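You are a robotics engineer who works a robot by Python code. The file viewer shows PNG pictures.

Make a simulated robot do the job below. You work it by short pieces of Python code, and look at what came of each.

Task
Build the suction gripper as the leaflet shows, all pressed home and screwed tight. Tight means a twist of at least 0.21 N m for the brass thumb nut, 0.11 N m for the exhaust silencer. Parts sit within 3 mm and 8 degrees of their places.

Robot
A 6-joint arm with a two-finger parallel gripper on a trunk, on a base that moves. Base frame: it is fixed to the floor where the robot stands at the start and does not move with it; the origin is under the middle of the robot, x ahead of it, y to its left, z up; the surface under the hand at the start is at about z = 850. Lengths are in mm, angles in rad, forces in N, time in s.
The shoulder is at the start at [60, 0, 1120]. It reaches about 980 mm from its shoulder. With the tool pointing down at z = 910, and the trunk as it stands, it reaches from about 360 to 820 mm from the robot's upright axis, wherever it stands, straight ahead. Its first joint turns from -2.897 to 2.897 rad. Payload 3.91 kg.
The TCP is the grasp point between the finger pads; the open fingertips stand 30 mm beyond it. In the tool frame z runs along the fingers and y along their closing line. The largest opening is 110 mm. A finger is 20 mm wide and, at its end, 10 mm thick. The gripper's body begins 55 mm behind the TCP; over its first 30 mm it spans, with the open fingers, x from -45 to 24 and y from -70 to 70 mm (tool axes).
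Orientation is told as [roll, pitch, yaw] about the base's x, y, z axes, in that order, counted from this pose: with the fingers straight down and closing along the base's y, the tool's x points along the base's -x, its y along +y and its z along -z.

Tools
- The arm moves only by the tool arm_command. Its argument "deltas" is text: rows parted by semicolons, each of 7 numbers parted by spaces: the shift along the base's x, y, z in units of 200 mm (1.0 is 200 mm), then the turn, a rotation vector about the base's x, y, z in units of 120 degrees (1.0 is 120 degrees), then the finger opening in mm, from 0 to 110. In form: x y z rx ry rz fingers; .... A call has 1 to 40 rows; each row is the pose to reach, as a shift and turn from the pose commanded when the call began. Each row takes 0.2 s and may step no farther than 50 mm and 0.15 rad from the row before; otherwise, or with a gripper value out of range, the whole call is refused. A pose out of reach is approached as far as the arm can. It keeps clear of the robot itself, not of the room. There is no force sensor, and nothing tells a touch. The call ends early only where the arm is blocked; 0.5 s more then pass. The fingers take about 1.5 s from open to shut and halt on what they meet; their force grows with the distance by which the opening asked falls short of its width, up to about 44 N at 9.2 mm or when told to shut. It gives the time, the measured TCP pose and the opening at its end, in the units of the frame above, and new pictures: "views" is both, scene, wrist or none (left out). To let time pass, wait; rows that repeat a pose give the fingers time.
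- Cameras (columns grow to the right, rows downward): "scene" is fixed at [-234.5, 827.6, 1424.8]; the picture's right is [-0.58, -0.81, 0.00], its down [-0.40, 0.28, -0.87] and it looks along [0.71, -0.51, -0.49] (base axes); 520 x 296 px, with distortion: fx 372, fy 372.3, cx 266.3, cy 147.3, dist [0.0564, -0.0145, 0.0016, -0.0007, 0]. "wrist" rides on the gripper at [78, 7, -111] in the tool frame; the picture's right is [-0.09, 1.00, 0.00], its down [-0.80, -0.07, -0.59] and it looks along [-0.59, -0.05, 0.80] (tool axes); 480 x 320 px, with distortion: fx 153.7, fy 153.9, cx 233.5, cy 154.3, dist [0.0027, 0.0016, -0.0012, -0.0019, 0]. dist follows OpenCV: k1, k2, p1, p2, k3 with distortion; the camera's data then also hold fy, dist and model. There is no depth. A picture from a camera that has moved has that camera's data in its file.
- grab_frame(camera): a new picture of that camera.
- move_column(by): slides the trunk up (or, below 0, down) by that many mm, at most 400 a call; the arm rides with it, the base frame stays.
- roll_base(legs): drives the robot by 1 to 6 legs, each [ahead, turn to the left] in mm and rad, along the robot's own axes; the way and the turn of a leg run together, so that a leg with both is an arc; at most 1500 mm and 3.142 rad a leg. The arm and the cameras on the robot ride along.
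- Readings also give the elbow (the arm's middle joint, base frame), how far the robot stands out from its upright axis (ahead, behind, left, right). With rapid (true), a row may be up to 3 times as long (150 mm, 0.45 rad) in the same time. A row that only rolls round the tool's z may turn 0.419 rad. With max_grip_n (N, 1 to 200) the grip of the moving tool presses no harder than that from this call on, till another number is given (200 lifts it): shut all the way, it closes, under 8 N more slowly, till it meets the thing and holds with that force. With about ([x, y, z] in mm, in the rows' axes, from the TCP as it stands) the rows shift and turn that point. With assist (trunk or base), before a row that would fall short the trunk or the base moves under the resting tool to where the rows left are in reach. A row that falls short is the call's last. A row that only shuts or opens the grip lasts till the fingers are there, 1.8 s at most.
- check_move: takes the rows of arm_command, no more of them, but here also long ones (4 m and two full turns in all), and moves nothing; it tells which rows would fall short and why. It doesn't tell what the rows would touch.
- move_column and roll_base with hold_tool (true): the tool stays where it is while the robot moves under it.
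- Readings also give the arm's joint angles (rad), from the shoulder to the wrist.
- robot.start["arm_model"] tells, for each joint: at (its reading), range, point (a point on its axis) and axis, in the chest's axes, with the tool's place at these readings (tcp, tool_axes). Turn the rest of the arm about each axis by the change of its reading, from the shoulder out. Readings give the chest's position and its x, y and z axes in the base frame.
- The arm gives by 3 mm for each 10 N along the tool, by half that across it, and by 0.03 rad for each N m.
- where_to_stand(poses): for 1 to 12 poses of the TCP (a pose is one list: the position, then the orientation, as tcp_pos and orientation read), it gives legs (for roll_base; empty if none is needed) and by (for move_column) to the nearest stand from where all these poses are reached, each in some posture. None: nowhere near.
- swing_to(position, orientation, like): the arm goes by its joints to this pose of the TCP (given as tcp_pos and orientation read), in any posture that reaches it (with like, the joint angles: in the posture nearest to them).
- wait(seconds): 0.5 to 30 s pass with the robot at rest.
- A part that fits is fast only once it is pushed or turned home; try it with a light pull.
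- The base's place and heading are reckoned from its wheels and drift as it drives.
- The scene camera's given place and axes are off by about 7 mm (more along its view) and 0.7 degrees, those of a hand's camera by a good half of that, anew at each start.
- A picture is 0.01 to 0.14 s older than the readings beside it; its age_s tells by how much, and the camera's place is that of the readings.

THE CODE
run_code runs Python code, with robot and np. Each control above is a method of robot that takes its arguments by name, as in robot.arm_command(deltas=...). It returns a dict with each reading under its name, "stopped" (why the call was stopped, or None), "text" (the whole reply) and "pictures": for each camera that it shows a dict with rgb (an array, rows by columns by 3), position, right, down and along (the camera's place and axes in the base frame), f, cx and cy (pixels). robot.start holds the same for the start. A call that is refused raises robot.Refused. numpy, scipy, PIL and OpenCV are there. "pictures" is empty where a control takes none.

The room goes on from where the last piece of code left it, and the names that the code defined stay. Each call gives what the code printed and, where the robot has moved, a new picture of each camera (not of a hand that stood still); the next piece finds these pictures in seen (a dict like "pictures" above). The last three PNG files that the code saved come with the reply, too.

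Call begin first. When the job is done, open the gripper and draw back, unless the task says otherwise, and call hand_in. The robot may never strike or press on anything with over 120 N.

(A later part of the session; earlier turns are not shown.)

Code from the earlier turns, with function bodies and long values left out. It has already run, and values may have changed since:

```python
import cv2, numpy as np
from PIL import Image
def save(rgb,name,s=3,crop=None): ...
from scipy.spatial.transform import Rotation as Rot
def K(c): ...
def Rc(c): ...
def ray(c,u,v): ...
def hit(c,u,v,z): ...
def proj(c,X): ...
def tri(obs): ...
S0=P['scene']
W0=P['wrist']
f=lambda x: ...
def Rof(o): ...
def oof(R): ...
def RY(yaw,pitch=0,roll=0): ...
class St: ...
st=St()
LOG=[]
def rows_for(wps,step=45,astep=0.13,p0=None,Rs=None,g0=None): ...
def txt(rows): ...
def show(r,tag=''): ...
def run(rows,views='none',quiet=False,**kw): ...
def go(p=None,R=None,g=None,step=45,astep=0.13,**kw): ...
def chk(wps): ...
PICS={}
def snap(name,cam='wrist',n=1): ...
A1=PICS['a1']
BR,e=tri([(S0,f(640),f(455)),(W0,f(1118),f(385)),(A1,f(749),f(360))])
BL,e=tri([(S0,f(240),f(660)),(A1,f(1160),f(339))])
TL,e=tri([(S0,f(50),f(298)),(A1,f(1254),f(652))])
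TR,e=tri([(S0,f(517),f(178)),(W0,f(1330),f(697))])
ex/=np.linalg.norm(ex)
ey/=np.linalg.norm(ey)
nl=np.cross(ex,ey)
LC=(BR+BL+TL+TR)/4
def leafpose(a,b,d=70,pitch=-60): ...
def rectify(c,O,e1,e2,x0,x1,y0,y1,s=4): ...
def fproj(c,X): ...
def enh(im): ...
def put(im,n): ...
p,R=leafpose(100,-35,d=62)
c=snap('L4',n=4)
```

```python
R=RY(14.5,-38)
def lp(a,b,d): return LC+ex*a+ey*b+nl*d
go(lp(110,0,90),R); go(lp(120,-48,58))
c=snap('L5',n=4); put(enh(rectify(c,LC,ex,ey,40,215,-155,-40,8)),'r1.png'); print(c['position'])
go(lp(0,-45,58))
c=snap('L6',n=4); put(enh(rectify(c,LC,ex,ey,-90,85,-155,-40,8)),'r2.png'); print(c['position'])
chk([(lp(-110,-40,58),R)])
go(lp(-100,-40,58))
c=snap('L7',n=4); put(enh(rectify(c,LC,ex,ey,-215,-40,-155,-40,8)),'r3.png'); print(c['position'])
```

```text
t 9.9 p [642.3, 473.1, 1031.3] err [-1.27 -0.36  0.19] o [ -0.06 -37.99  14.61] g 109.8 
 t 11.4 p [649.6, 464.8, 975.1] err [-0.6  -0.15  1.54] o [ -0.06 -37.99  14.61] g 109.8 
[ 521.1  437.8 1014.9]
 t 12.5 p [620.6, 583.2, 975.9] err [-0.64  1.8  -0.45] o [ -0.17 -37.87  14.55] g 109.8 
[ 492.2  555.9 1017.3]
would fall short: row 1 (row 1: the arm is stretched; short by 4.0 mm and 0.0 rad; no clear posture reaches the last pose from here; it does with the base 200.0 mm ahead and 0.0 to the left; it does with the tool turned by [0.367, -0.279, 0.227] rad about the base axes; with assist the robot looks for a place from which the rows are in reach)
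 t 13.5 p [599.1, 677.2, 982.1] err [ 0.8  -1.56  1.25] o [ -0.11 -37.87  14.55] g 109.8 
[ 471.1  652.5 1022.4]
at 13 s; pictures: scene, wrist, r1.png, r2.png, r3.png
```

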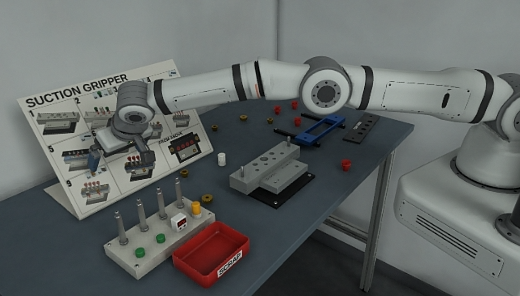

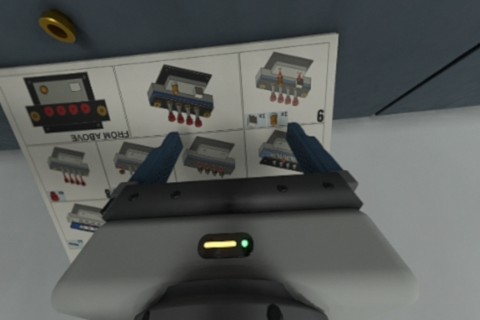

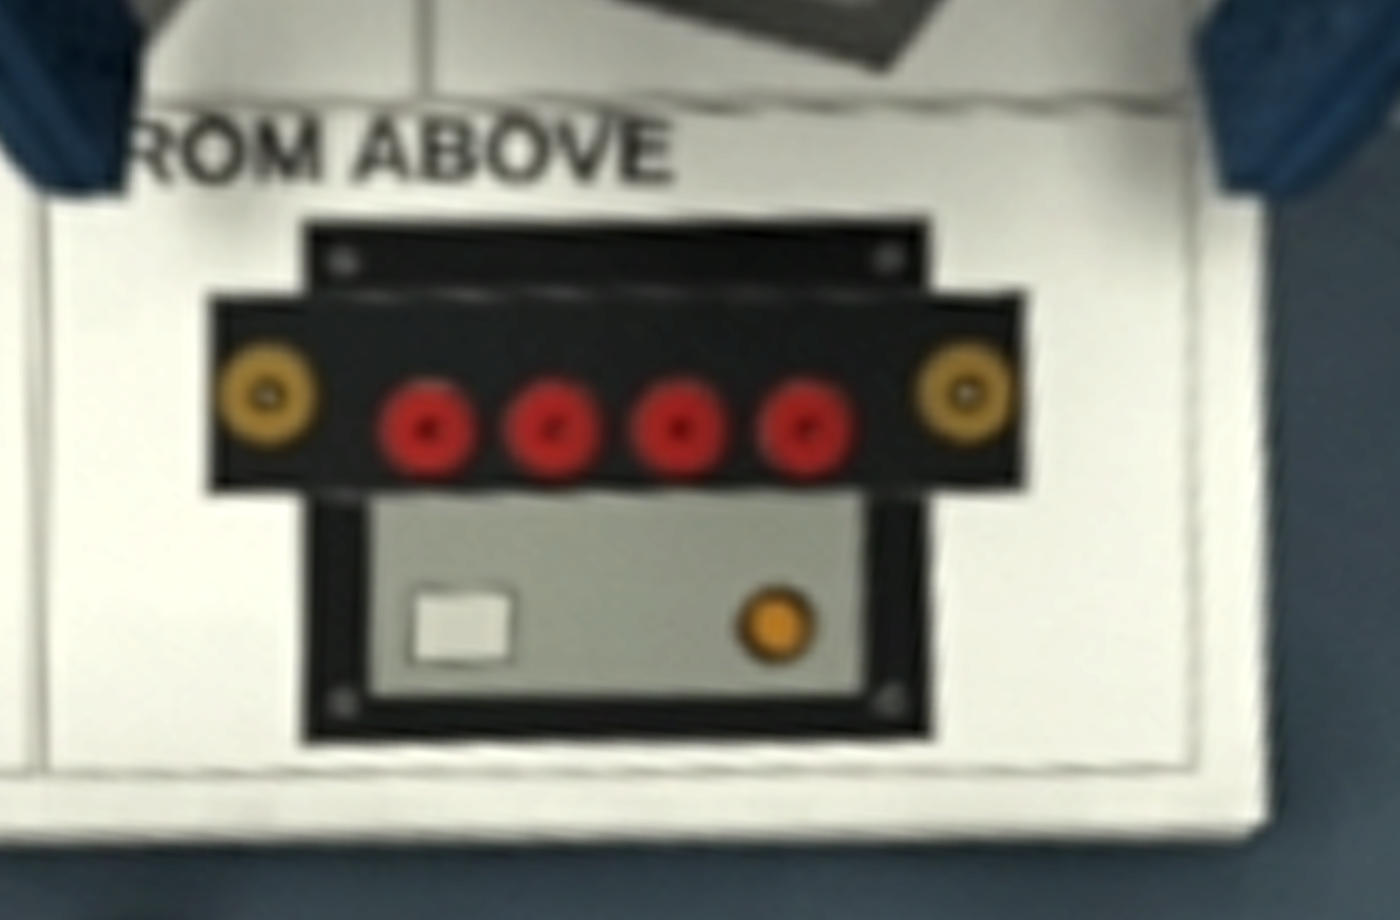

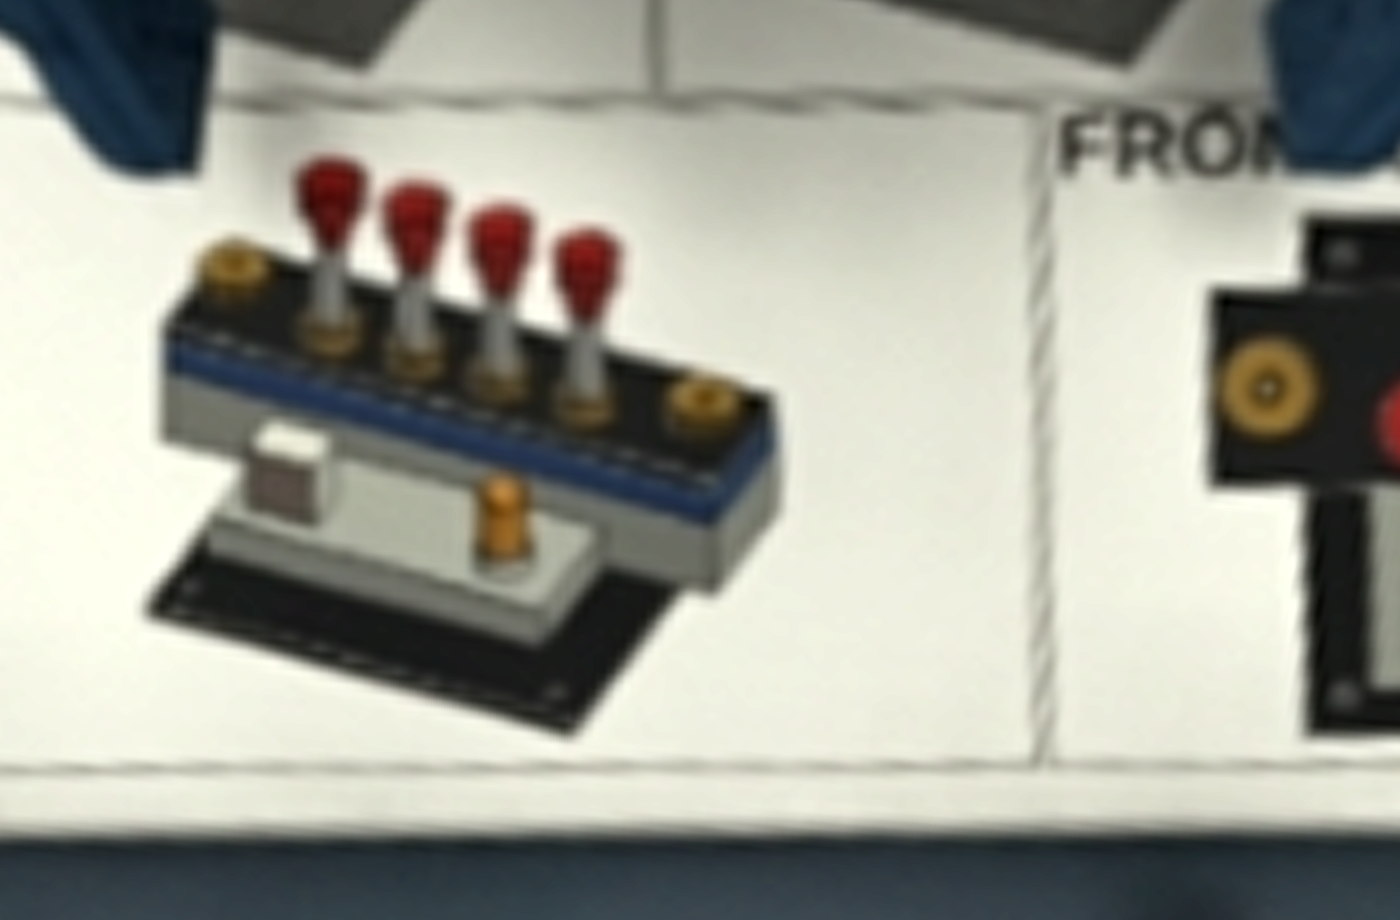

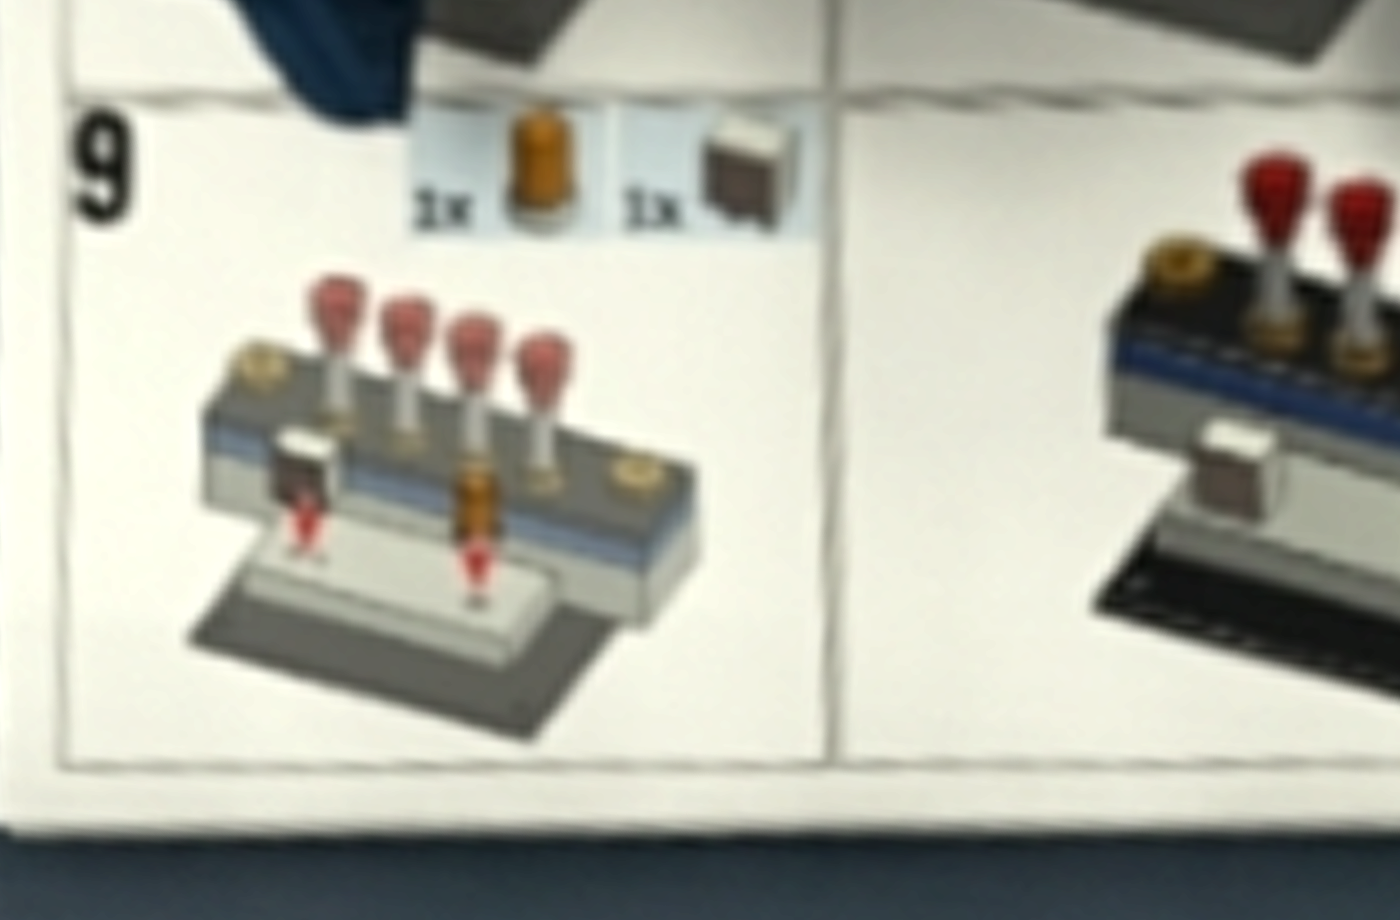

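```python
go(lp(-60,20,130)); go([480,450,1120],RY(15))
c=snap('a2',n=2)
for k,c in PICS.items():
    p,R=c['cmd']; pm,Rm=c['meas']
    print(k,(c['position']-p)@R,(c['position']-pm)@Rm, np.degrees(Rot.from_matrix(R.T@Rc(c)).as_rotvec()),np.degrees(Rot.from_matrix(Rm.T@Rc(c)).as_rotvec()))
for i in range(4):
    r=robot.grab_frame(camera='wrist'); print({k:v for k,v in r.items() if k not in('pictures','text')}, r['pictures']['wrist']['position'])
for i in range(3):
    r=robot.wait(seconds=0.5); print(r['tcp_pos'],r['orientation'],r['joint angles'],r['chest position'])
save(PICS['a2']['rgb'],'w.png',3)
```

```text
t 14.5 p [576.2, 633.1, 1067.8] err [-0.15  1.56 -0.64] o [ -0.11 -38.1   14.5 ] g 109.8 
 t 16.1 p [480.7, 448.7, 1120.7] err [ 0.7 -1.3  0.7] o [ 0.23 -0.23 15.01] g 109.8 
a1 [  80.03    5.64 -111.29] [  78.18    6.05 -113.35] [-27.29 -30.01  91.58] [-27.49 -30.21  91.43]
L1 [  79.01    6.5  -110.85] [  78.11    5.59 -111.02] [-27.57 -30.05  91.55] [-27.68 -30.24  91.56]
L2 [  79.44    5.79 -111.14] [  78.96    7.81 -111.55] [-27.39 -30.04  91.62] [-27.41 -30.22  91.53]
L3 [  79.19    6.16 -110.28] [  78.49    7.63 -110.62] [-27.72 -30.08  91.53] [-27.55 -30.09  91.48]
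L4 [  78.06    5.91 -112.09] [  78.92    6.79 -110.43] [-27.81 -29.87  91.66] [-27.65 -30.06  91.61]
L5 [  78.4     6.04 -113.71] [  78.87    6.17 -112.1 ] [-27.54 -30.1   91.47] [-27.52 -30.15  91.55]
L6 [  78.27    7.62 -113.12] [  78.1     5.5  -113.21] [-27.39 -30.14  91.46] [-27.59 -30.14  91.52]
L7 [  76.64    6.42 -112.61] [  77.96    8.03 -111.7 ] [-27.52 -30.04  91.5 ] [-27.68 -30.08  91.55]
a2 [  78.23    5.54 -113.4 ] [  78.12    7.44 -112.98] [-27.82 -30.09  91.59] [-27.46 -30.1   91.57]
{'stopped': None, 'taken': ''} [ 403.   435.1 1233.4]
{'stopped': None, 'taken': ''} [ 403.   435.1 1233.4]
{'stopped': None, 'taken': ''} [ 403.   435.1 1233.4]
{'stopped': None, 'taken': ''} [ 403.   435.1 1233.4]
[481.5, 449.3, 1122.1] [-0.002, 0.001, 0.262] [-0.817, 0.6, 0.0, 1.351, 0.0, 1.189, 0.555] [-0.1, -0.0, 1121.4]
[481.4, 449.3, 1122.1] [-0.002, 0.001, 0.262] [-0.817, 0.6, 0.0, 1.351, 0.0, 1.19, 0.555] [-0.2, -0.0, 1121.4]
[481.4, 449.3, 1122.1] [-0.002, 0.001, 0.262] [-0.817, 0.6, 0.0, 1.351, 0.0, 1.19, 0.555] [-0.2, -0.0, 1121.4]
at 18 s; pictures: scene, wrist, w.png
```

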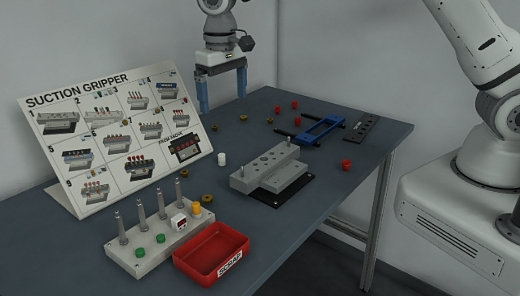

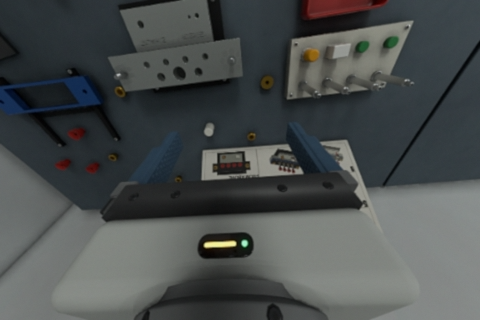

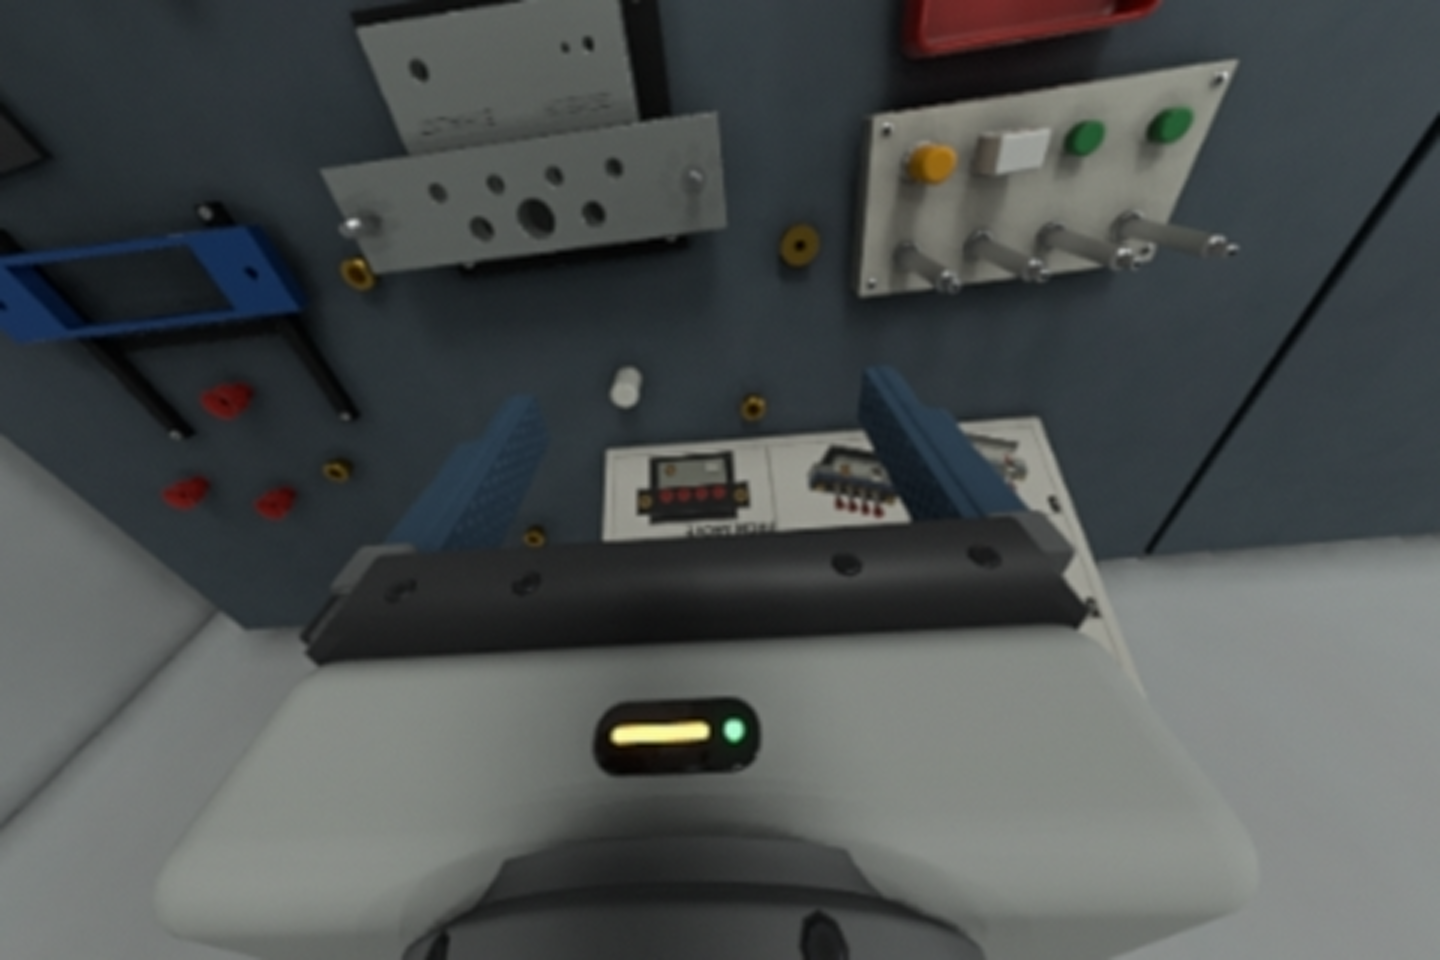

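```python
AM=robot.start['arm_model']
def fk(r):
    q=np.array(r['joint angles']); T=np.eye(4)
    for i in range(7):
        ax=np.array(AM['axis'][i],float)
        if np.linalg.norm(ax)<.5: continue
        Ri=Rot.from_rotvec(ax/np.linalg.norm(ax)*(q[i]-AM['at'][i])).as_matrix(); pt=np.array(AM['point'][i])
        Ti=np.eye(4);Ti[:3,:3]=Ri;Ti[:3,3]=pt-Ri@pt; T=T@Ti
    p=T[:3,:3]@np.array(AM['tcp'])+T[:3,3]; R=T[:3,:3]@np.array(AM['tool_axes']).T
    C=np.array(r['chest axes']).T
    return C@p+np.array(r['chest position']),C@R
for p,R,r in LOG:
    pf,Rf=fk(r); print(pf-p, np.array(r['tcp_pos'])-pf, np.degrees(Rot.from_matrix(Rf@R.T).as_rotvec()), r['chest position'])
go([470,0,1200],RY(0))
print(st.last['text'])
```

```text
[-2.81 -1.67 -0.49] [ 1.11  0.67 -2.31] [-0.02  0.14 -0.1 ] [-0.3, -0.2, 1121.4]
[0.79 0.33 1.01] [ 0.33 -0.49 -0.61] [-0.11 -0.05  0.12] [-0.5, -0.3, 1121.4]
[-0.52  0.05  0.5 ] [ 0.01  0.92 -1.8 ] [0.01 0.02 0.05] [-0.2, -0.1, 1121.4]
[-0.09 -1.13 -1.08] [ 0.7  -0.61  0.15] [-0.02  0.25 -0.05] [-0.1, -0.2, 1121.4]
[-0.47 -0.32  0.54] [ 0.73 -0.95 -1.08] [ 0.15 -0.01  0.12] [-0.1, -0.1, 1121.4]
[-0.37 -0.63  3.36] [-0.48 -0.03 -1.82] [ 0.19 -0.01  0.24] [-0.3, 0.2, 1121.4]
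[-0.55 -0.21  1.29] [-0.72 -0.15 -1.09] [-0.05 -0.04  0.02] [-0.1, 0.1, 1121.4]
[-0.34 -0.21  3.48] [-0.26  0.06 -1.94] [-0.02 -0.06  0.02] [-0.1, -0.0, 1121.4]
[-2.05  1.28  2.17] [ 1.41  0.52 -2.62] [-0.17  0.03  0.01] [0.2, -0.3, 1121.4]
[ 0.03 -2.04  1.8 ] [ 0.77  0.48 -0.55] [-0.23  0.1  -0.04] [-0.1, -0.2, 1121.4]
[-0.03  0.99  1.5 ] [-0.12  0.57 -2.15] [-0.05 -0.1   0.08] [-0.1, 0.3, 1121.3]
[-0.07 -0.36  2.99] [ 0.77 -0.94 -2.29] [ 0.14 -0.14  0.14] [-0.2, 0.1, 1121.4]
 t 20.6 p [469.3, 0.8, 1201.3] err [-0.7  0.8  1.3] o [ 0.17 -0.11  0.17] g 109.8 
t: 20.6
tcp_pos: [469.3, 0.8, 1201.3]
orientation: [0.003, -0.002, 0.003]
grip_width: 109.8
joint angles: [0.003, 0.04, 0.0, 1.937, 0.003, 1.161, -0.007]
elbow: [112.5, -0.5, 1515.3]
joints allow a turn about the tool's z of: [2.967, -2.967]
trunk travel left (down, up): [-545.0, 65.0]
robot x, y, heading: [-0.4, -5.1, 0.003]
stands out: [514.0, 260.0, 263.0, 263.0]
chest position: [-0.3, -0.0, 1121.4]
chest axes: [[1.0, 0.0, 0.0], [0.0, 1.0, -0.0001], [0.0, 0.0001, 1.0]]
at 21 s; pictures: scene, wrist
```

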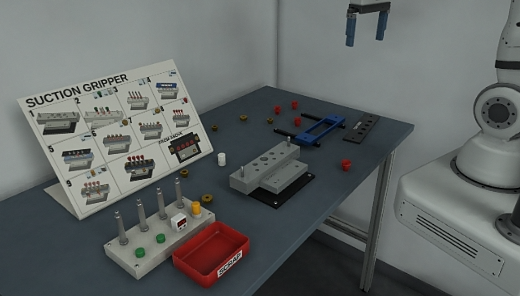

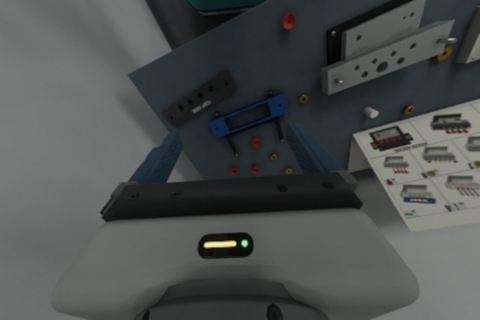

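```python
r=robot.roll_base(legs=[[0,1.831],[150,0],[0,-1.571]]); print(r['text'])
st.last=r
c=snap('s1','scene',n=2); save(c['rgb'],'s.png',3)
```

```text
t: 30.9
tcp_pos: [414.2, 279.7, 1200.6]
orientation: [0.002, -0.002, 0.261]
grip_width: 109.8
joint angles: [0.0, 0.042, 0.0, 1.937, 0.002, 1.159, -0.003]
elbow: [71.2, 187.6, 1518.0]
trunk travel left (down, up): [-545.0, 65.0]
robot x, y, heading: [-35.4, 162.0, 0.259]
stands out: [515.0, 260.0, 263.0, 263.0]
chest position: [-39.8, 161.1, 1120.3]
chest axes: [[0.967, 0.2547, -0.0007], [-0.2547, 0.967, -0.0002], [0.0006, 0.0004, 1.0]]
at 31 s; pictures: scene, wrist, s.png
```

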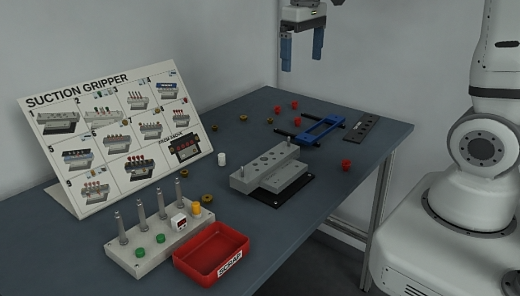

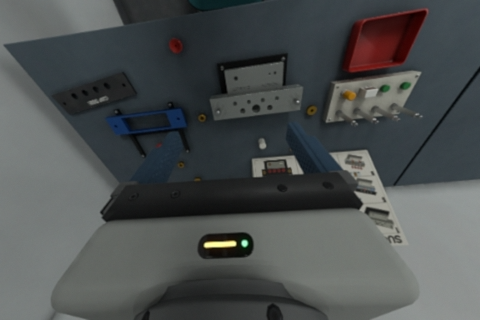

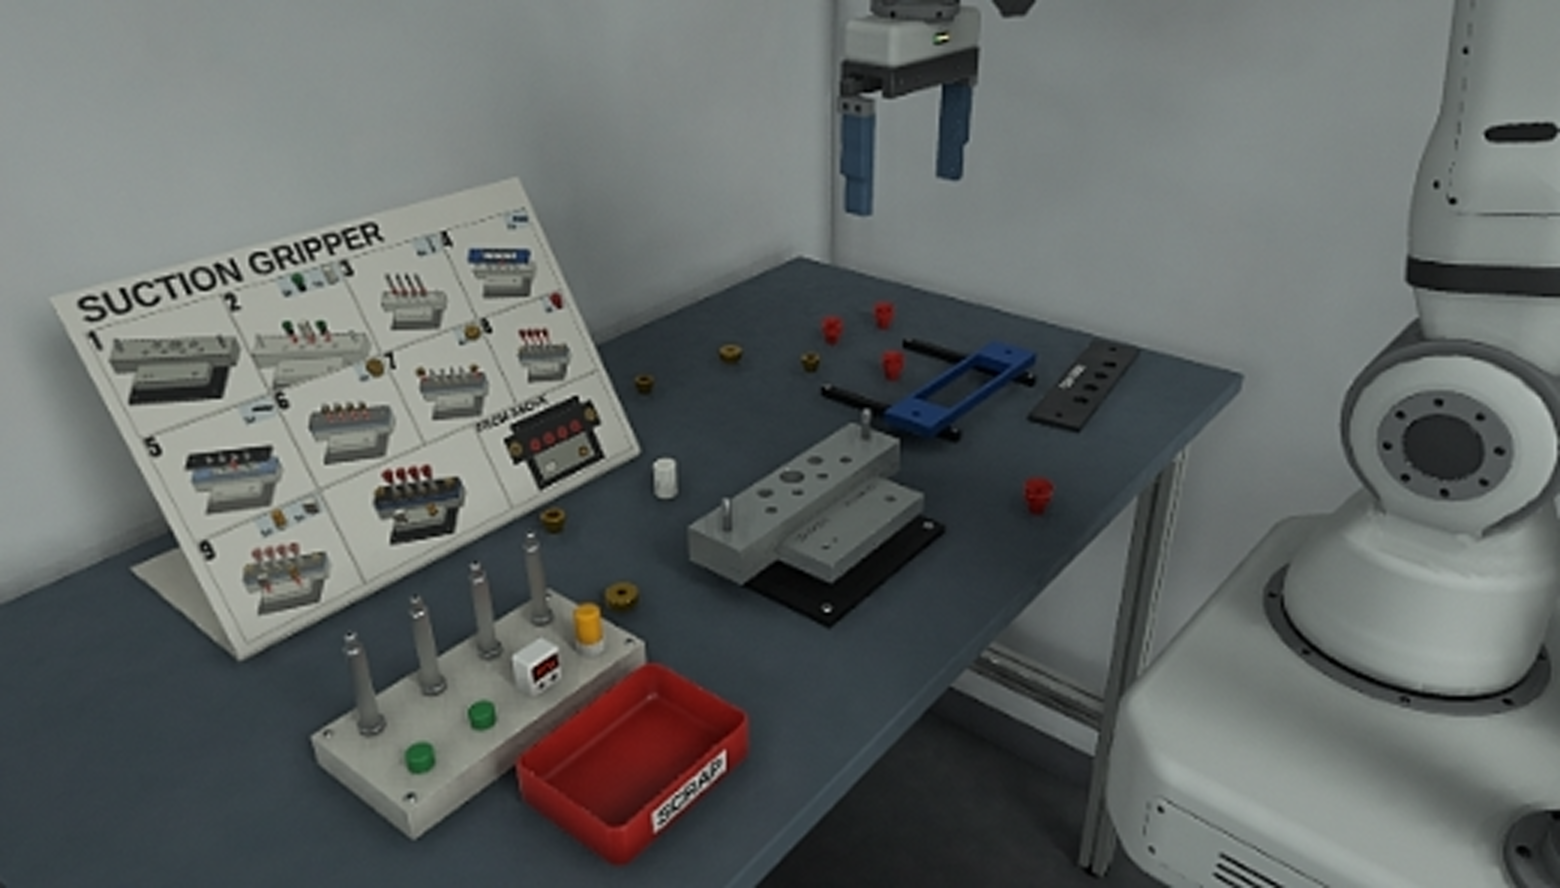

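```python
S1=PICS['s1']
def cam_in_robot(c,x,y,h):
    Rz=Rot.from_euler('z',-h).as_matrix(); d=dict(c)
    d['position']=Rz@(np.array(c['position'])-[x,y,0])
    for k in('right','down','along'): d[k]=Rz@np.array(c[k])
    return d
Sa=cam_in_robot(S0,0,0,0);Sb=cam_in_robot(S1,-39.8,161.1,.2575)
print('screw',tri([(Sa,f(1210),f(608)),(Sb,f(1160),f(809))]))
print('screw2',tri([(Sa,f(1200),f(640)),(Sb,f(1151),f(849))]))
for z in (850,880,900): print(z,hit(Sb,f(1200),f(600),z),hit(Sb,f(1125),f(700),z),hit(Sb,f(1280),f(520),z))
print('edge',hit(Sb,f(1243),f(375),850),hit(Sb,f(740),f(885),850))
```

```text
screw (array([115.55, 215.02, 933.72]), [[0.8, -0.4], [-0.9, 0.7]])
screw2 (array([114.07, 221.67, 908.93]), [[0.7, -0.4], [-0.8, 0.6]])
850 [ 206.46 -105.87  850.  ] [200.95  48.05 850.  ] [ 198.22 -272.18  850.  ]
880 [194.71 -64.12 880.  ] [189.5   81.77 880.  ] [ 186.9  -221.75  880.  ]
900 [186.88 -36.28 900.  ] [181.86 104.25 900.  ] [ 179.36 -188.12  900.  ]
edge [ 339.9  -558.93  850.  ] [310.88 352.87 850.  ]
at 31 s; pictures: none, as the robot has not moved
```

```python
r=robot.roll_base(legs=[[55,0]]); print(r['text'])
r=robot.wait(seconds=2); st.last=r; print(r['text'])
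pf,Rf=fk(r); print(pf,np.degrees(oof(Rf)))
st.p=np.array(r['tcp_pos'],float); st.R=Rof(r['orientation'])
for p in [(825,172,880),(813,297,880),(794,-46,885),(410,726,1080),(500,-140,880),(363,119,885),(400,240,930),(400,240,1050)]:
    print(p,end=' ');chk([(p,RY(15))])
```

```text
t: 32.3
tcp_pos: [469.6, 289.9, 1201.1]
orientation: [0.002, -0.001, 0.255]
grip_width: 109.8
joint angles: [0.0, 0.042, 0.0, 1.937, 0.002, 1.159, -0.003]
elbow: [129.0, 200.9, 1517.8]
trunk travel left (down, up): [-545.0, 65.0]
robot x, y, heading: [10.7, 172.6, 0.247]
stands out: [515.0, 260.0, 263.0, 263.0]
chest position: [14.7, 172.4, 1120.9]
chest axes: [[0.9684, 0.2495, -0.0006], [-0.2495, 0.9684, 0.0], [0.0006, 0.0001, 1.0]]
t: 34.3
tcp_pos: [468.9, 288.6, 1200.8]
orientation: [0.002, -0.003, 0.255]
grip_width: 109.8
joint angles: [0.0, 0.042, 0.0, 1.937, 0.002, 1.159, -0.003]
elbow: [125.2, 199.6, 1518.4]
trunk travel left (down, up): [-545.0, 65.0]
robot x, y, heading: [10.7, 172.6, 0.249]
stands out: [515.0, 260.0, 263.0, 263.0]
chest position: [15.0, 172.6, 1119.8]
chest axes: [[0.9683, 0.2496, -0.0001], [-0.2496, 0.9683, 0.0], [0.0001, 0.0, 1.0]]
[ 469.82  290.24 1200.8 ] [ 0.11 -0.21 14.59]
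(825, 172, 880) every row is in reach
(813, 297, 880) every row is in reach
(794, -46, 885) every row is in reach
(410, 726, 1080) every row is in reach
(500, -140, 880) every row is in reach
(363, 119, 885) every row is in reach
(400, 240, 930) every row is in reach
(400, 240, 1050) every row is in reach
at 34 s; pictures: scene, wrist
```

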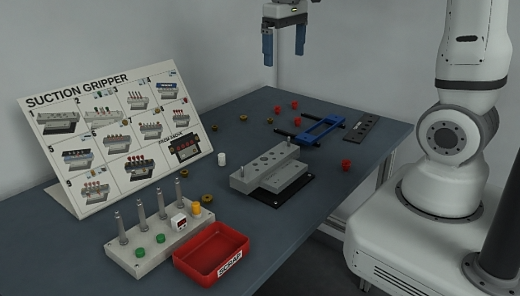

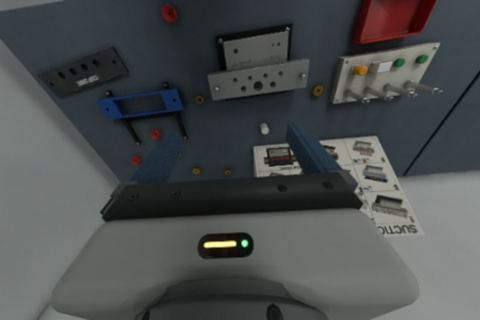

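```python
CH=np.array([14.9,172.5,1120.3]); CR=Rot.from_euler('z',np.arctan2(.2496,.9683)).as_matrix()
def fk(r):
    q=np.array(r['joint angles']); T=np.eye(4)
    for i in range(7):
        ax=np.array(AM['axis'][i],float)
        if np.linalg.norm(ax)<.5: continue
        Ri=Rot.from_rotvec(ax/np.linalg.norm(ax)*(q[i]-AM['at'][i])).as_matrix(); pt=np.array(AM['point'][i])
        Ti=np.eye(4);Ti[:3,:3]=Ri;Ti[:3,3]=pt-Ri@pt; T=T@Ti
    p=T[:3,:3]@np.array(AM['tcp'])+T[:3,3]; R=T[:3,:3]@np.array(AM['tool_axes']).T
    U,_,Vt=np.linalg.svd(R);R=U@Vt
    return CR@p+CH,CR@R
st.p=np.array([469.4,289.6,1200.8]); st.R=RY(np.degrees(np.arctan2(.2496,.9683)))
def settle(t=0.5):
    st.last=robot.wait(seconds=t); return st.last
def snap(name,cam='wrist',n=2,wait=0.5):
    if wait: settle(wait)
    cs=[robot.grab_frame(camera=cam)['pictures'][cam] for i in range(n)]
    c=dict(cs[-1]); c['rgb']=np.clip(np.mean([x['rgb'].astype(float) for x in cs],0)+.5,0,255).astype(np.uint8)
    c['cmd']=(st.p.copy(),st.R.copy()); c['meas']=(np.array(st.last['tcp_pos'],float),Rof(st.last['orientation'])); c['g']=st.last['grip_width']
    c['fk']=fk(st.last); c['r']={k:v for k,v in st.last.items() if k not in('pictures','text')}; c['cam']=cam
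    PICS[name]=c; return c
go([470,338,1000],RY(15))
c=snap('j0'); save(c['rgb'],'w.png',3,(0,0,480,200))
print(c['fk'][0]-st.p,(c['position']-c['fk'][0])@c['fk'][1],st.last['chest position'])
```

```text
t 35.7 p [469.2, 337.2, 998.2] err [-0.8 -0.8 -1.8] o [-0.11  0.11 15.07] g 109.8 
[-0.53 -1.14 -1.04] [  78.99    6.23 -111.91] [15.0, 172.6, 1119.8]
at 36 s; pictures: scene, wrist, w.png
```

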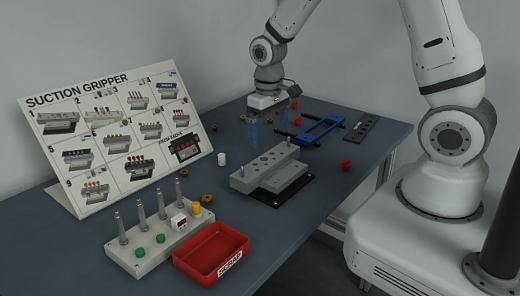

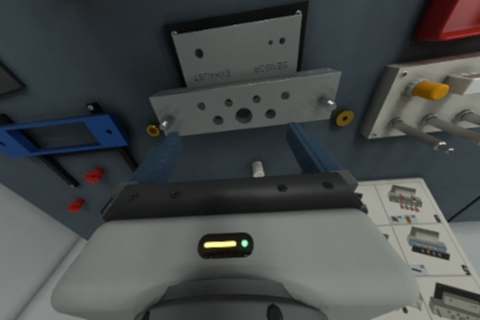

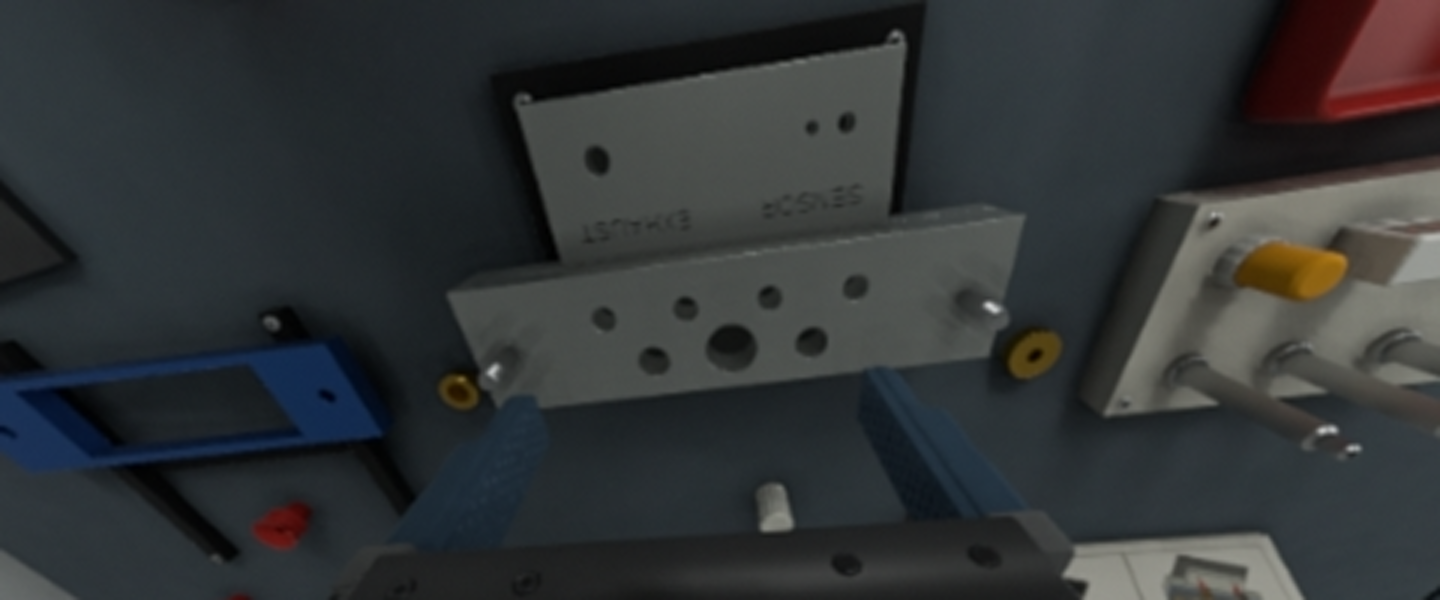

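```python
JC=np.array([448,333,915.])
views=[]
for yaw,d,z,pitch,roll in [(15,40,990,0,0),(15,70,1040,0,0),(60,40,990,0,0),(105,45,990,0,0),(140,40,990,0,0),(175,30,990,0,0),(105,70,1030,0,0),(15,20,985,12,0),(-30,40,990,0,0),(-75,45,990,0,0),(-110,40,990,0,0),(-140,30,990,0,0),(-75,70,1030,0,0),(15,70,990,-15,0),(15,40,1000,0,15),(15,40,1000,0,-15),(15,40,990,0,0)]:
    R=RY(yaw,pitch,roll); xh=RY(yaw)[:,0]
    views.append((np.array([*(JC-d*xh)[:2],z]),R,yaw))
def goyaw(p,yaw,pitch=0,roll=0,g=None,**kw):
    y0=np.degrees(oof(st.R)[2]); 
    if y0<-155: y0+=360
    wps=[]
    if abs(yaw-y0)>150: wps.append(((st.p+np.array(p))/2,RY((yaw+y0)/2),g))
    wps.append((p,RY(yaw,pitch,roll),g))
    return run(rows_for(wps),**kw)
for i,(p,R,yaw) in enumerate(views):
    go(p,R,quiet=True)
    c=snap('c%d'%i)
    print(i,c['fk'][0]-st.p,np.degrees(Rot.from_matrix(c['fk'][1]@st.R.T).as_rotvec()),(c['position']-c['fk'][0])@c['fk'][1],np.degrees(Rot.from_matrix(c['fk'][1].T@Rc(c)).as_rotvec()),c['r']['chest position'])
def sheet(ims,cols):
    h=max(i.shape[0] for i in ims);w=max(i.shape[1] for i in ims)
    rows=(len(ims)+cols-1)//cols;o=np.zeros((rows*h,cols*w,3),np.uint8)
    for k,i in enumerate(ims): o[(k//cols)*h:(k//cols)*h+i.shape[0],(k%cols)*w:(k%cols)*w+i.shape[1]]=i
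    return o
put(sheet([PICS['c%d'%i]['rgb'][:200] for i in range(len(views))],3),'w.png')
```

```text
0 [ 0.61 -0.73 -1.57] [-0.01  0.02  0.04] [  79.01    6.49 -110.65] [-27.61 -30.21  91.34] [15.0, 172.6, 1119.8]
1 [-1.18  0.18 -2.33] [-0.01  0.02  0.15] [  79.04    5.65 -112.7 ] [-27.67 -30.25  91.53] [15.1, 172.6, 1119.8]
2 [ 0.14  0.26 -0.08] [ 0.06 -0.14  0.07] [  78.47    7.07 -110.46] [-27.66 -30.07  91.68] [15.1, 172.6, 1119.8]
3 [-1.15 -0.78 -0.83] [ 0.31  0.37 -0.05] [  77.69    5.55 -110.84] [-27.56 -30.22  91.45] [15.1, 172.6, 1119.8]
4 [-0.41 -1.3   0.48] [ 0.07 -0.01  0.07] [  78.33    7.17 -112.08] [-27.64 -30.13  91.48] [15.1, 172.6, 1119.8]
5 [-0.73 -0.43 -0.59] [0.03 0.16 0.2 ] [  77.5     7.37 -111.8 ] [-27.57 -30.22  91.54] [15.1, 172.6, 1119.8]
6 [-0.67 -1.43  0.25] [0.19 0.33 0.29] [  78.43    7.81 -111.68] [-27.68 -30.09  91.48] [15.1, 172.6, 1119.8]
7 [-0.18 -1.65  0.25] [0.17 0.03 0.15] [  77.41    6.23 -110.67] [-27.56 -30.13  91.44] [15.1, 172.6, 1119.8]
8 [-0.46 -0.34  0.35] [ 0.19 -0.4   0.2 ] [  77.24    7.27 -109.95] [-27.68 -30.24  91.43] [15.1, 172.6, 1119.8]
9 [-0.08  0.53  1.1 ] [-0.16 -0.26  0.31] [  77.28    6.79 -111.87] [-27.48 -30.17  91.61] [15.1, 172.6, 1119.8]
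10 [-0.69 -0.4   0.31] [-0.26 -0.06  0.4 ] [  77.68    7.15 -110.98] [-27.52 -30.13  91.51] [15.1, 172.6, 1119.8]
11 [-0.75  0.19  0.25] [-0.34  0.08  0.03] [  77.75    6.76 -110.51] [-27.61 -30.25  91.47] [15.1, 172.6, 1119.8]
12 [-1.13  0.05  0.82] [ 0.03 -0.15  0.26] [  77.93    5.83 -112.78] [-27.58 -30.05  91.55] [15.0, 172.5, 1119.8]
13 [ 0.67 -1.87  0.38] [ 0.21 -0.41  0.11] [  79.67    7.64 -111.57] [-27.57 -30.03  91.57] [15.1, 172.6, 1119.8]
14 [-0.88 -1.69  0.78] [ 0.24 -0.18  0.07] [  78.74    7.01 -111.19] [-27.69 -30.21  91.54] [15.1, 172.6, 1119.8]
15 [-0.46 -0.28  1.06] [ 0.19 -0.21  0.15] [  78.34    7.36 -111.19] [-27.52 -30.11  91.53] [15.1, 172.6, 1119.8]
16 [-0.54 -0.53  0.53] [ 0.21 -0.09  0.09] [  78.08    5.92 -111.24] [-27.66 -30.19  91.5 ] [15.1, 172.6, 1119.8]
at 74 s; pictures: scene, wrist, w.png
```

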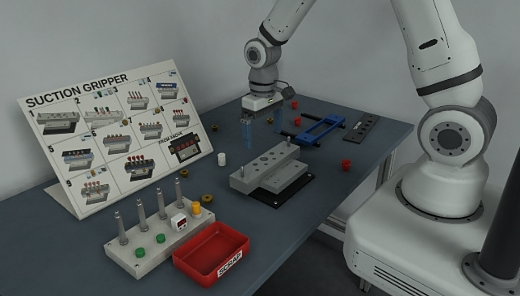

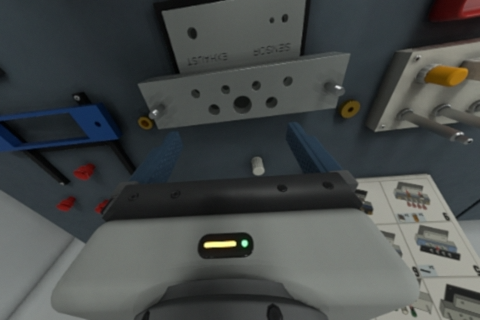

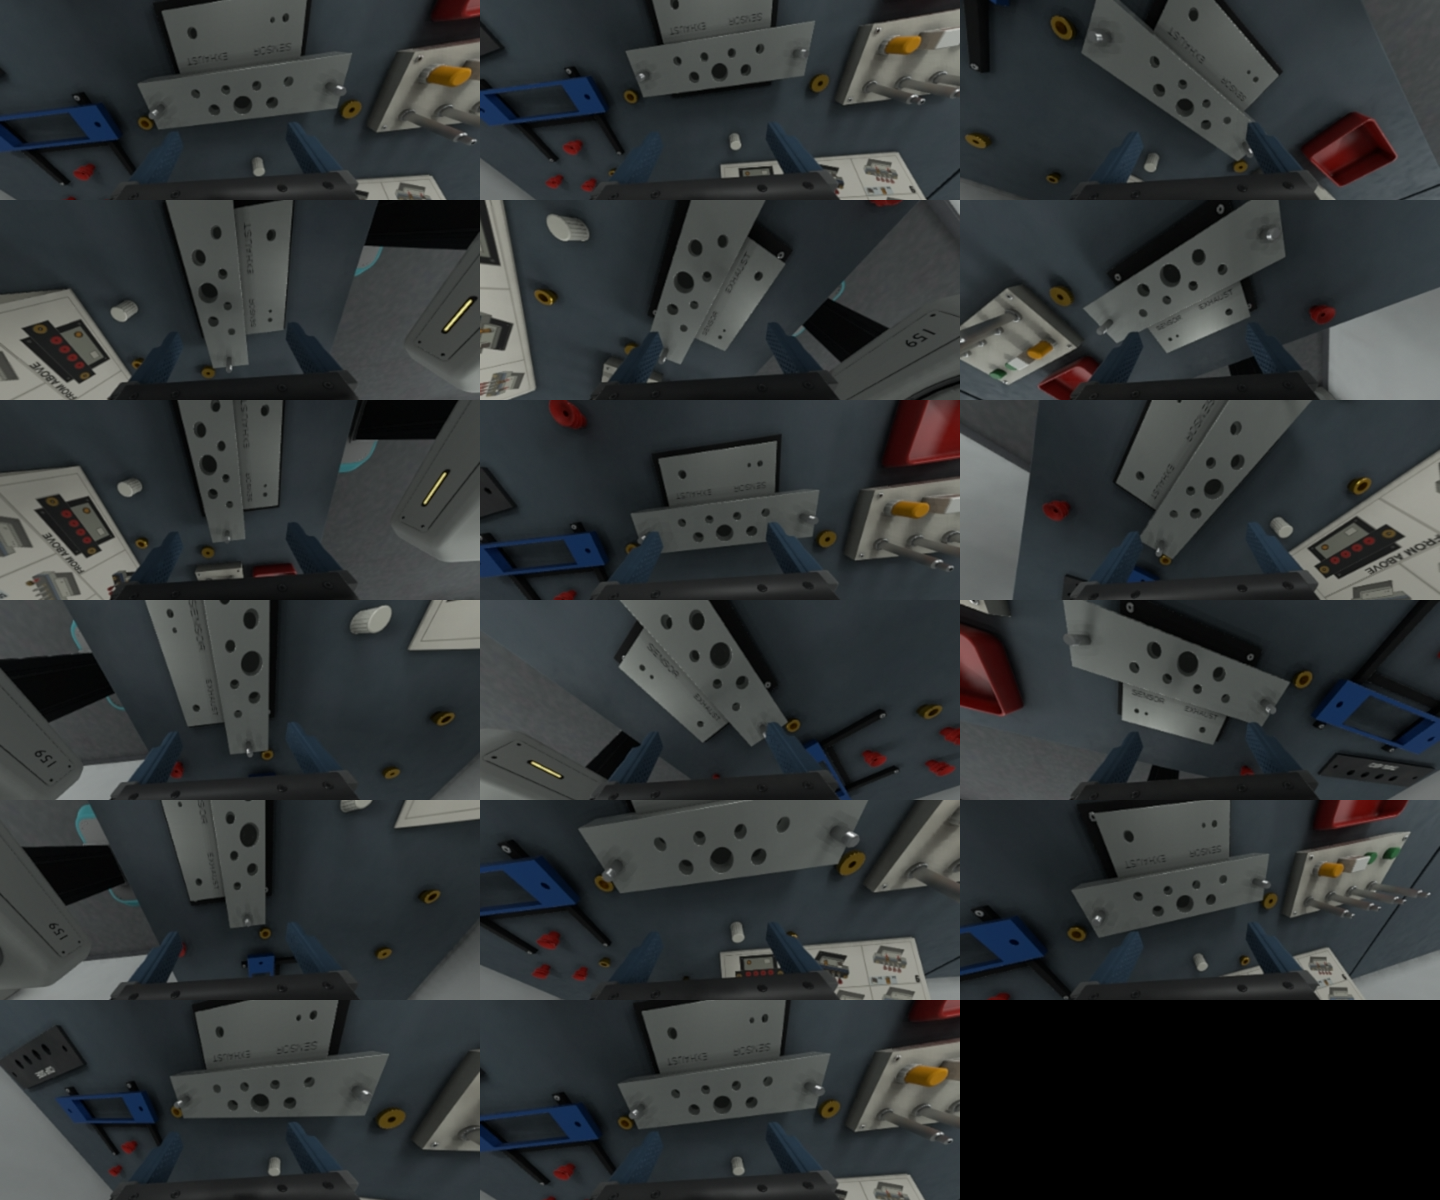

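```python
from scipy.optimize import least_squares
from scipy.ndimage import map_coordinates, gaussian_filter
J0=PICS['j0']
X,e=tri([(J0,f(731),f(347)),(PICS['c3'],208,92),(PICS['c9'],251,62),(PICS['c11'],227,63)]);print(X,e)
X2,e=tri([(J0,f(597),f(160)),(PICS['c3'],271,29),(PICS['c9'],202,109),(PICS['c11'],257,126)]);print(X2,e)
names=['s1','s2','s3','s4','e1','F','e2','X','p1','p2']
uv=[(604,319),(686,307),(770,297),(855,287),(654,360),(731,347),(812,341),(597,160),(812,127),(847,122)]
H={n:hit(J0,f(u),f(v),X[2] if i<7 else X2[2]) for i,(n,(u,v)) in enumerate(zip(names,uv))}
HR=dict(s1=5,s2=5,s3=5,s4=5,e1=6.5,e2=6.5,F=10.5,X=5.5,p1=2.5,p2=3.7)
def gray(c): return c['rgb'].astype(float).mean(2)
def fitcirc(c,X,r,sign=1,img=None,search=3.,free=True,arc=None,fixr=False,band=1.8):
    """circle in the horizontal plane through X; sign=1: brighter outside"""
    G=gray(c) if img is None else img
    th=np.linspace(0,2*np.pi,48,endpoint=False) if arc is None else np.radians(np.linspace(arc[0],arc[1],36))
    D=np.stack([np.cos(th),np.sin(th),0*th],1); X=np.array(X,float)
    def samp(Pn):
        uv=fproj(c,Pn.reshape(-1,3)); return map_coordinates(G,[uv[:,1],uv[:,0]],order=1,mode='nearest').reshape(Pn.shape[:-1])
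    if search:
        g=np.arange(-search,search+.01,.5); O=np.array([[a,b,0] for a in g for b in g])
        sc=sign*(samp(X+O[:,None]+D*(r+1.2))-samp(X+O[:,None]+D*(r-1.2))); sc=np.sign(sc)*np.sqrt(abs(sc)); X=X+O[sc.mean(1).argmax()]
    for it in range(3):
        rr=np.arange(-band,band+.01,.1)+r
        I=samp(X+D[:,None]*(rr[None,:,None]+.5))-samp(X+D[:,None]*(rr[None,:,None]-.5)); I=sign*I
        w=np.maximum(I-0.5*I.max(1,keepdims=True),0)+1e-9; re=(w*rr).sum(1)/w.sum(1); q=np.maximum(I.max(1),0)
        W=np.minimum(q/(np.median(q)+1e-6),1)
        A=np.c_[D[:,:2],np.ones(len(th))][:,:2 if fixr else 3]
        W2=W.copy()
        for k in range(4):
            s=np.linalg.lstsq(A*W2[:,None],(re-r)*W2,rcond=None)[0]; res=re-r-A@s; W2=W/np.sqrt(1+(res/.35)**2)
        X=X+[s[0],s[1],0]
        if not fixr: r=r+s[2]
    return X,r,np.sqrt(np.mean((res*W)**2)),np.median(q)
CV=['j0']+['c%d'%i for i in range(17)]
def mkcam(c,he,src='fk'):
    p,R=c[src] if isinstance(src,str) else src; d=dict(c); d['position']=p+R@he[0]; M=R@he[1]; d['right'],d['down'],d['along']=M[:,0],M[:,1],M[:,2]; return d
HE0=(np.array([78.2,6.7,-111.3]),Rot.from_rotvec(np.radians([-27.6,-30.16,91.51])).as_matrix())
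def detect(HE,search):
    obs=[]
    for k in CV:
        c=mkcam(PICS[k],HE)
        for n in names:
            u,v=fproj(c,H[n])[0]
            if not(10<u<470 and 12<v<125): continue
            Xc,r,rms,q=fitcirc(c,H[n],HR[n],search=search)
            if rms<.45 and q>4 and abs(r-HR[n])<1: obs.append((k,n,fproj(c,Xc)[0],r,rms))
    return obs
obs=detect(HE0,7); print(len(obs))
for n in names: print(n,H[n],np.median([o[3] for o in obs if o[1]==n]),sum(o[1]==n for o in obs))
def ba(obs,src='fk',verbose=True):
    def unpack(x): return (HE0[0]+x[:3],HE0[1]@Rot.from_rotvec(x[3:6]/100).as_matrix()),{n:H[n]+x[6+3*i:9+3*i] for i,n in enumerate(names)}
    def res(x):
        he,Hh=unpack(x); cs={k:mkcam(PICS[k],he,src) for k in CV}
        return np.r_[np.concatenate([fproj(cs[k],Hh[n])[0]-uv for k,n,uv,_,_ in obs]),x[:3]/20]
    s=least_squares(res,np.zeros(6+3*len(names)),loss='soft_l1',f_scale=.5); he,Hh=unpack(s.x)
    rr=s.fun[:-3].reshape(-1,2)
    print(src,'rms',np.sqrt((rr**2).mean()),'med',np.median(abs(rr)),he[0],np.degrees(s.x[3:6]/100))
    return he,Hh,rr
for k in CV:
    c=PICS[k]; Rt=Rc(c)@HE0[1].T; c['rep']=(c['position']-Rt@HE0[0],Rt)
for src in('cmd','meas','rep','fk'): he,Hh,rr=ba(obs,src)
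```

```text
[468.7  351.46 914.02] [[1.3, 0.1], [1.5, -0.3], [1.2, 0.2], [1.3, 0.4]]
[415.86 280.21 891.04] [[-3.4, 4.0], [-2.4, -5.4], [-0.2, 1.4], [-8.4, 0.5]]
154
s1 [466.   293.19 914.02] 4.993557423381301 17
s2 [454.79 327.14 914.02] 4.993574259836773 18
s3 [444.58 361.16 914.02] 4.981085653856889 18
s4 [434.56 394.82 914.02] 5.045545696220931 14
e1 [480.95 316.45 914.02] 6.899792501523305 17
F [468.82 349.65 914.02] 11.124164172172197 17
e2 [459.87 384.51 914.02] 6.8644461662622245 16
X [411.11 284.08 891.04] 4.79082607672344 13
p1 [386.01 365.06 891.04] 2.0306143787238065 12
p2 [382.21 377.8  891.04] 3.098523310161176 12
cmd rms 0.46795788238734964 med 0.2968683480146339 [  75.09    6.44 -114.74] [ 1.16  0.45 -0.1 ]
meas rms 0.45904382871049637 med 0.23437219474408266 [  81.25    7.81 -111.86] [-0.49 -0.04  0.46]
rep rms 0.4155772424808579 med 0.22247992421021934 [  79.31    6.34 -110.85] [ 0.06  0.77 -0.52]
fk rms 0.28995814781892715 med 0.18423822003053658 [  81.82    8.45 -114.16] [-0.59  0.14 -0.25]
at 74 s; pictures: none, as the robot has not moved
```

```python
HR.update(e1=6.9,e2=6.9,F=11.1,X=4.8,p1=2.0,p2=3.1)
for it in range(2):
    H=Hh; obs=detect(he,2.5); print(len(obs)); he,Hh,rr=ba(obs)
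H=Hh
for n in names: print(n,H[n],np.median([o[3] for o in obs if o[1]==n]).round(2),sum(o[1]==n for o in obs))
for k in CV:
    m=np.array([o[0]==k for o in obs]); print(k,m.sum(),rr[m].mean(0),rr[m].std(0))
TH=np.arctan2(*(H['s4']-H['s1'])[[1,0]])-np.pi/2; print(np.degrees(TH))
U=np.array([np.cos(TH),np.sin(TH),0]);V=np.array([-np.sin(TH),np.cos(TH),0]);Z=np.array([0,0,1.])
O=np.mean([H[n] for n in names[:4]],0)
for n in names: print(n,(H[n]-O)@np.c_[U,V,Z])
put(enh(rectify(mkcam(PICS['c0'],he),O,-V,U,-130,130,-110,60,5)),'r1.png')
```

```text
155
fk rms 0.2901248179067846 med 0.18331844553435417 [  81.84    8.45 -114.17] [-0.59  0.15 -0.25]
155
fk rms 0.2901229406298382 med 0.18331479841302212 [  81.84    8.45 -114.17] [-0.59  0.15 -0.25]
s1 [466.12 294.17 912.61] 5.13 17
s2 [455.14 328.8  912.77] 5.13 18
s3 [444.22 363.45 912.37] 5.12 18
s4 [433.31 398.04 912.36] 5.17 14
e1 [481.82 318.15 912.73] 7.07 17
F [469.41 352.4  912.41] 11.43 17
e2 [459.85 387.43 912.59] 7.06 16
X [409.7  286.05 897.41] 4.75 14
p1 [384.64 365.46 897.16] 2.01 12
p2 [380.72 377.94 896.98] 3.06 12
j0 10 [ 0.03 -0.28] [0.06 0.06]
c0 10 [ 0.22 -0.16] [0.1  0.13]
c1 7 [-0.15  0.05] [0.08 0.1 ]
c2 10 [ 0.15 -0.2 ] [0.1  0.17]
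c3 9 [-0.66  0.15] [0.18 0.09]
c4 7 [-0.04  0.04] [0.07 0.05]
c5 8 [-0.44 -0.34] [0.09 0.11]
c6 8 [ 0.45 -0.13] [0.04 0.08]
c7 7 [0.12 0.04] [0.09 0.07]
c8 8 [-0.1   0.49] [0.14 0.14]
c9 9 [0.12 0.27] [0.06 0.14]
c10 10 [0.14 0.02] [0.08 0.1 ]
c11 9 [-0.24  0.11] [0.15 0.07]
c12 6 [-0.17  0.09] [0.12 0.12]
c13 7 [ 0.5  -0.15] [0.13 0.04]
c14 10 [0.13 0.22] [0.06 0.07]
c15 10 [-0.12 -0.58] [0.08 0.14]
c16 10 [-0.16  0.41] [0.1  0.13]
17.531344418362313
s1 [  0.02 -54.48   0.08]
s2 [ -0.03 -18.15   0.25]
s3 [ 0.   18.18 -0.16]
s4 [ 0.02 54.45 -0.16]
e1 [ 22.21 -36.34   0.21]
F [20.69  0.05 -0.12]
e2 [22.13 36.34  0.06]
X [-56.24 -45.23 -15.12]
p1 [-56.21  38.04 -15.37]
p2 [-56.19  51.13 -15.55]
at 74 s; pictures: r1.png
```

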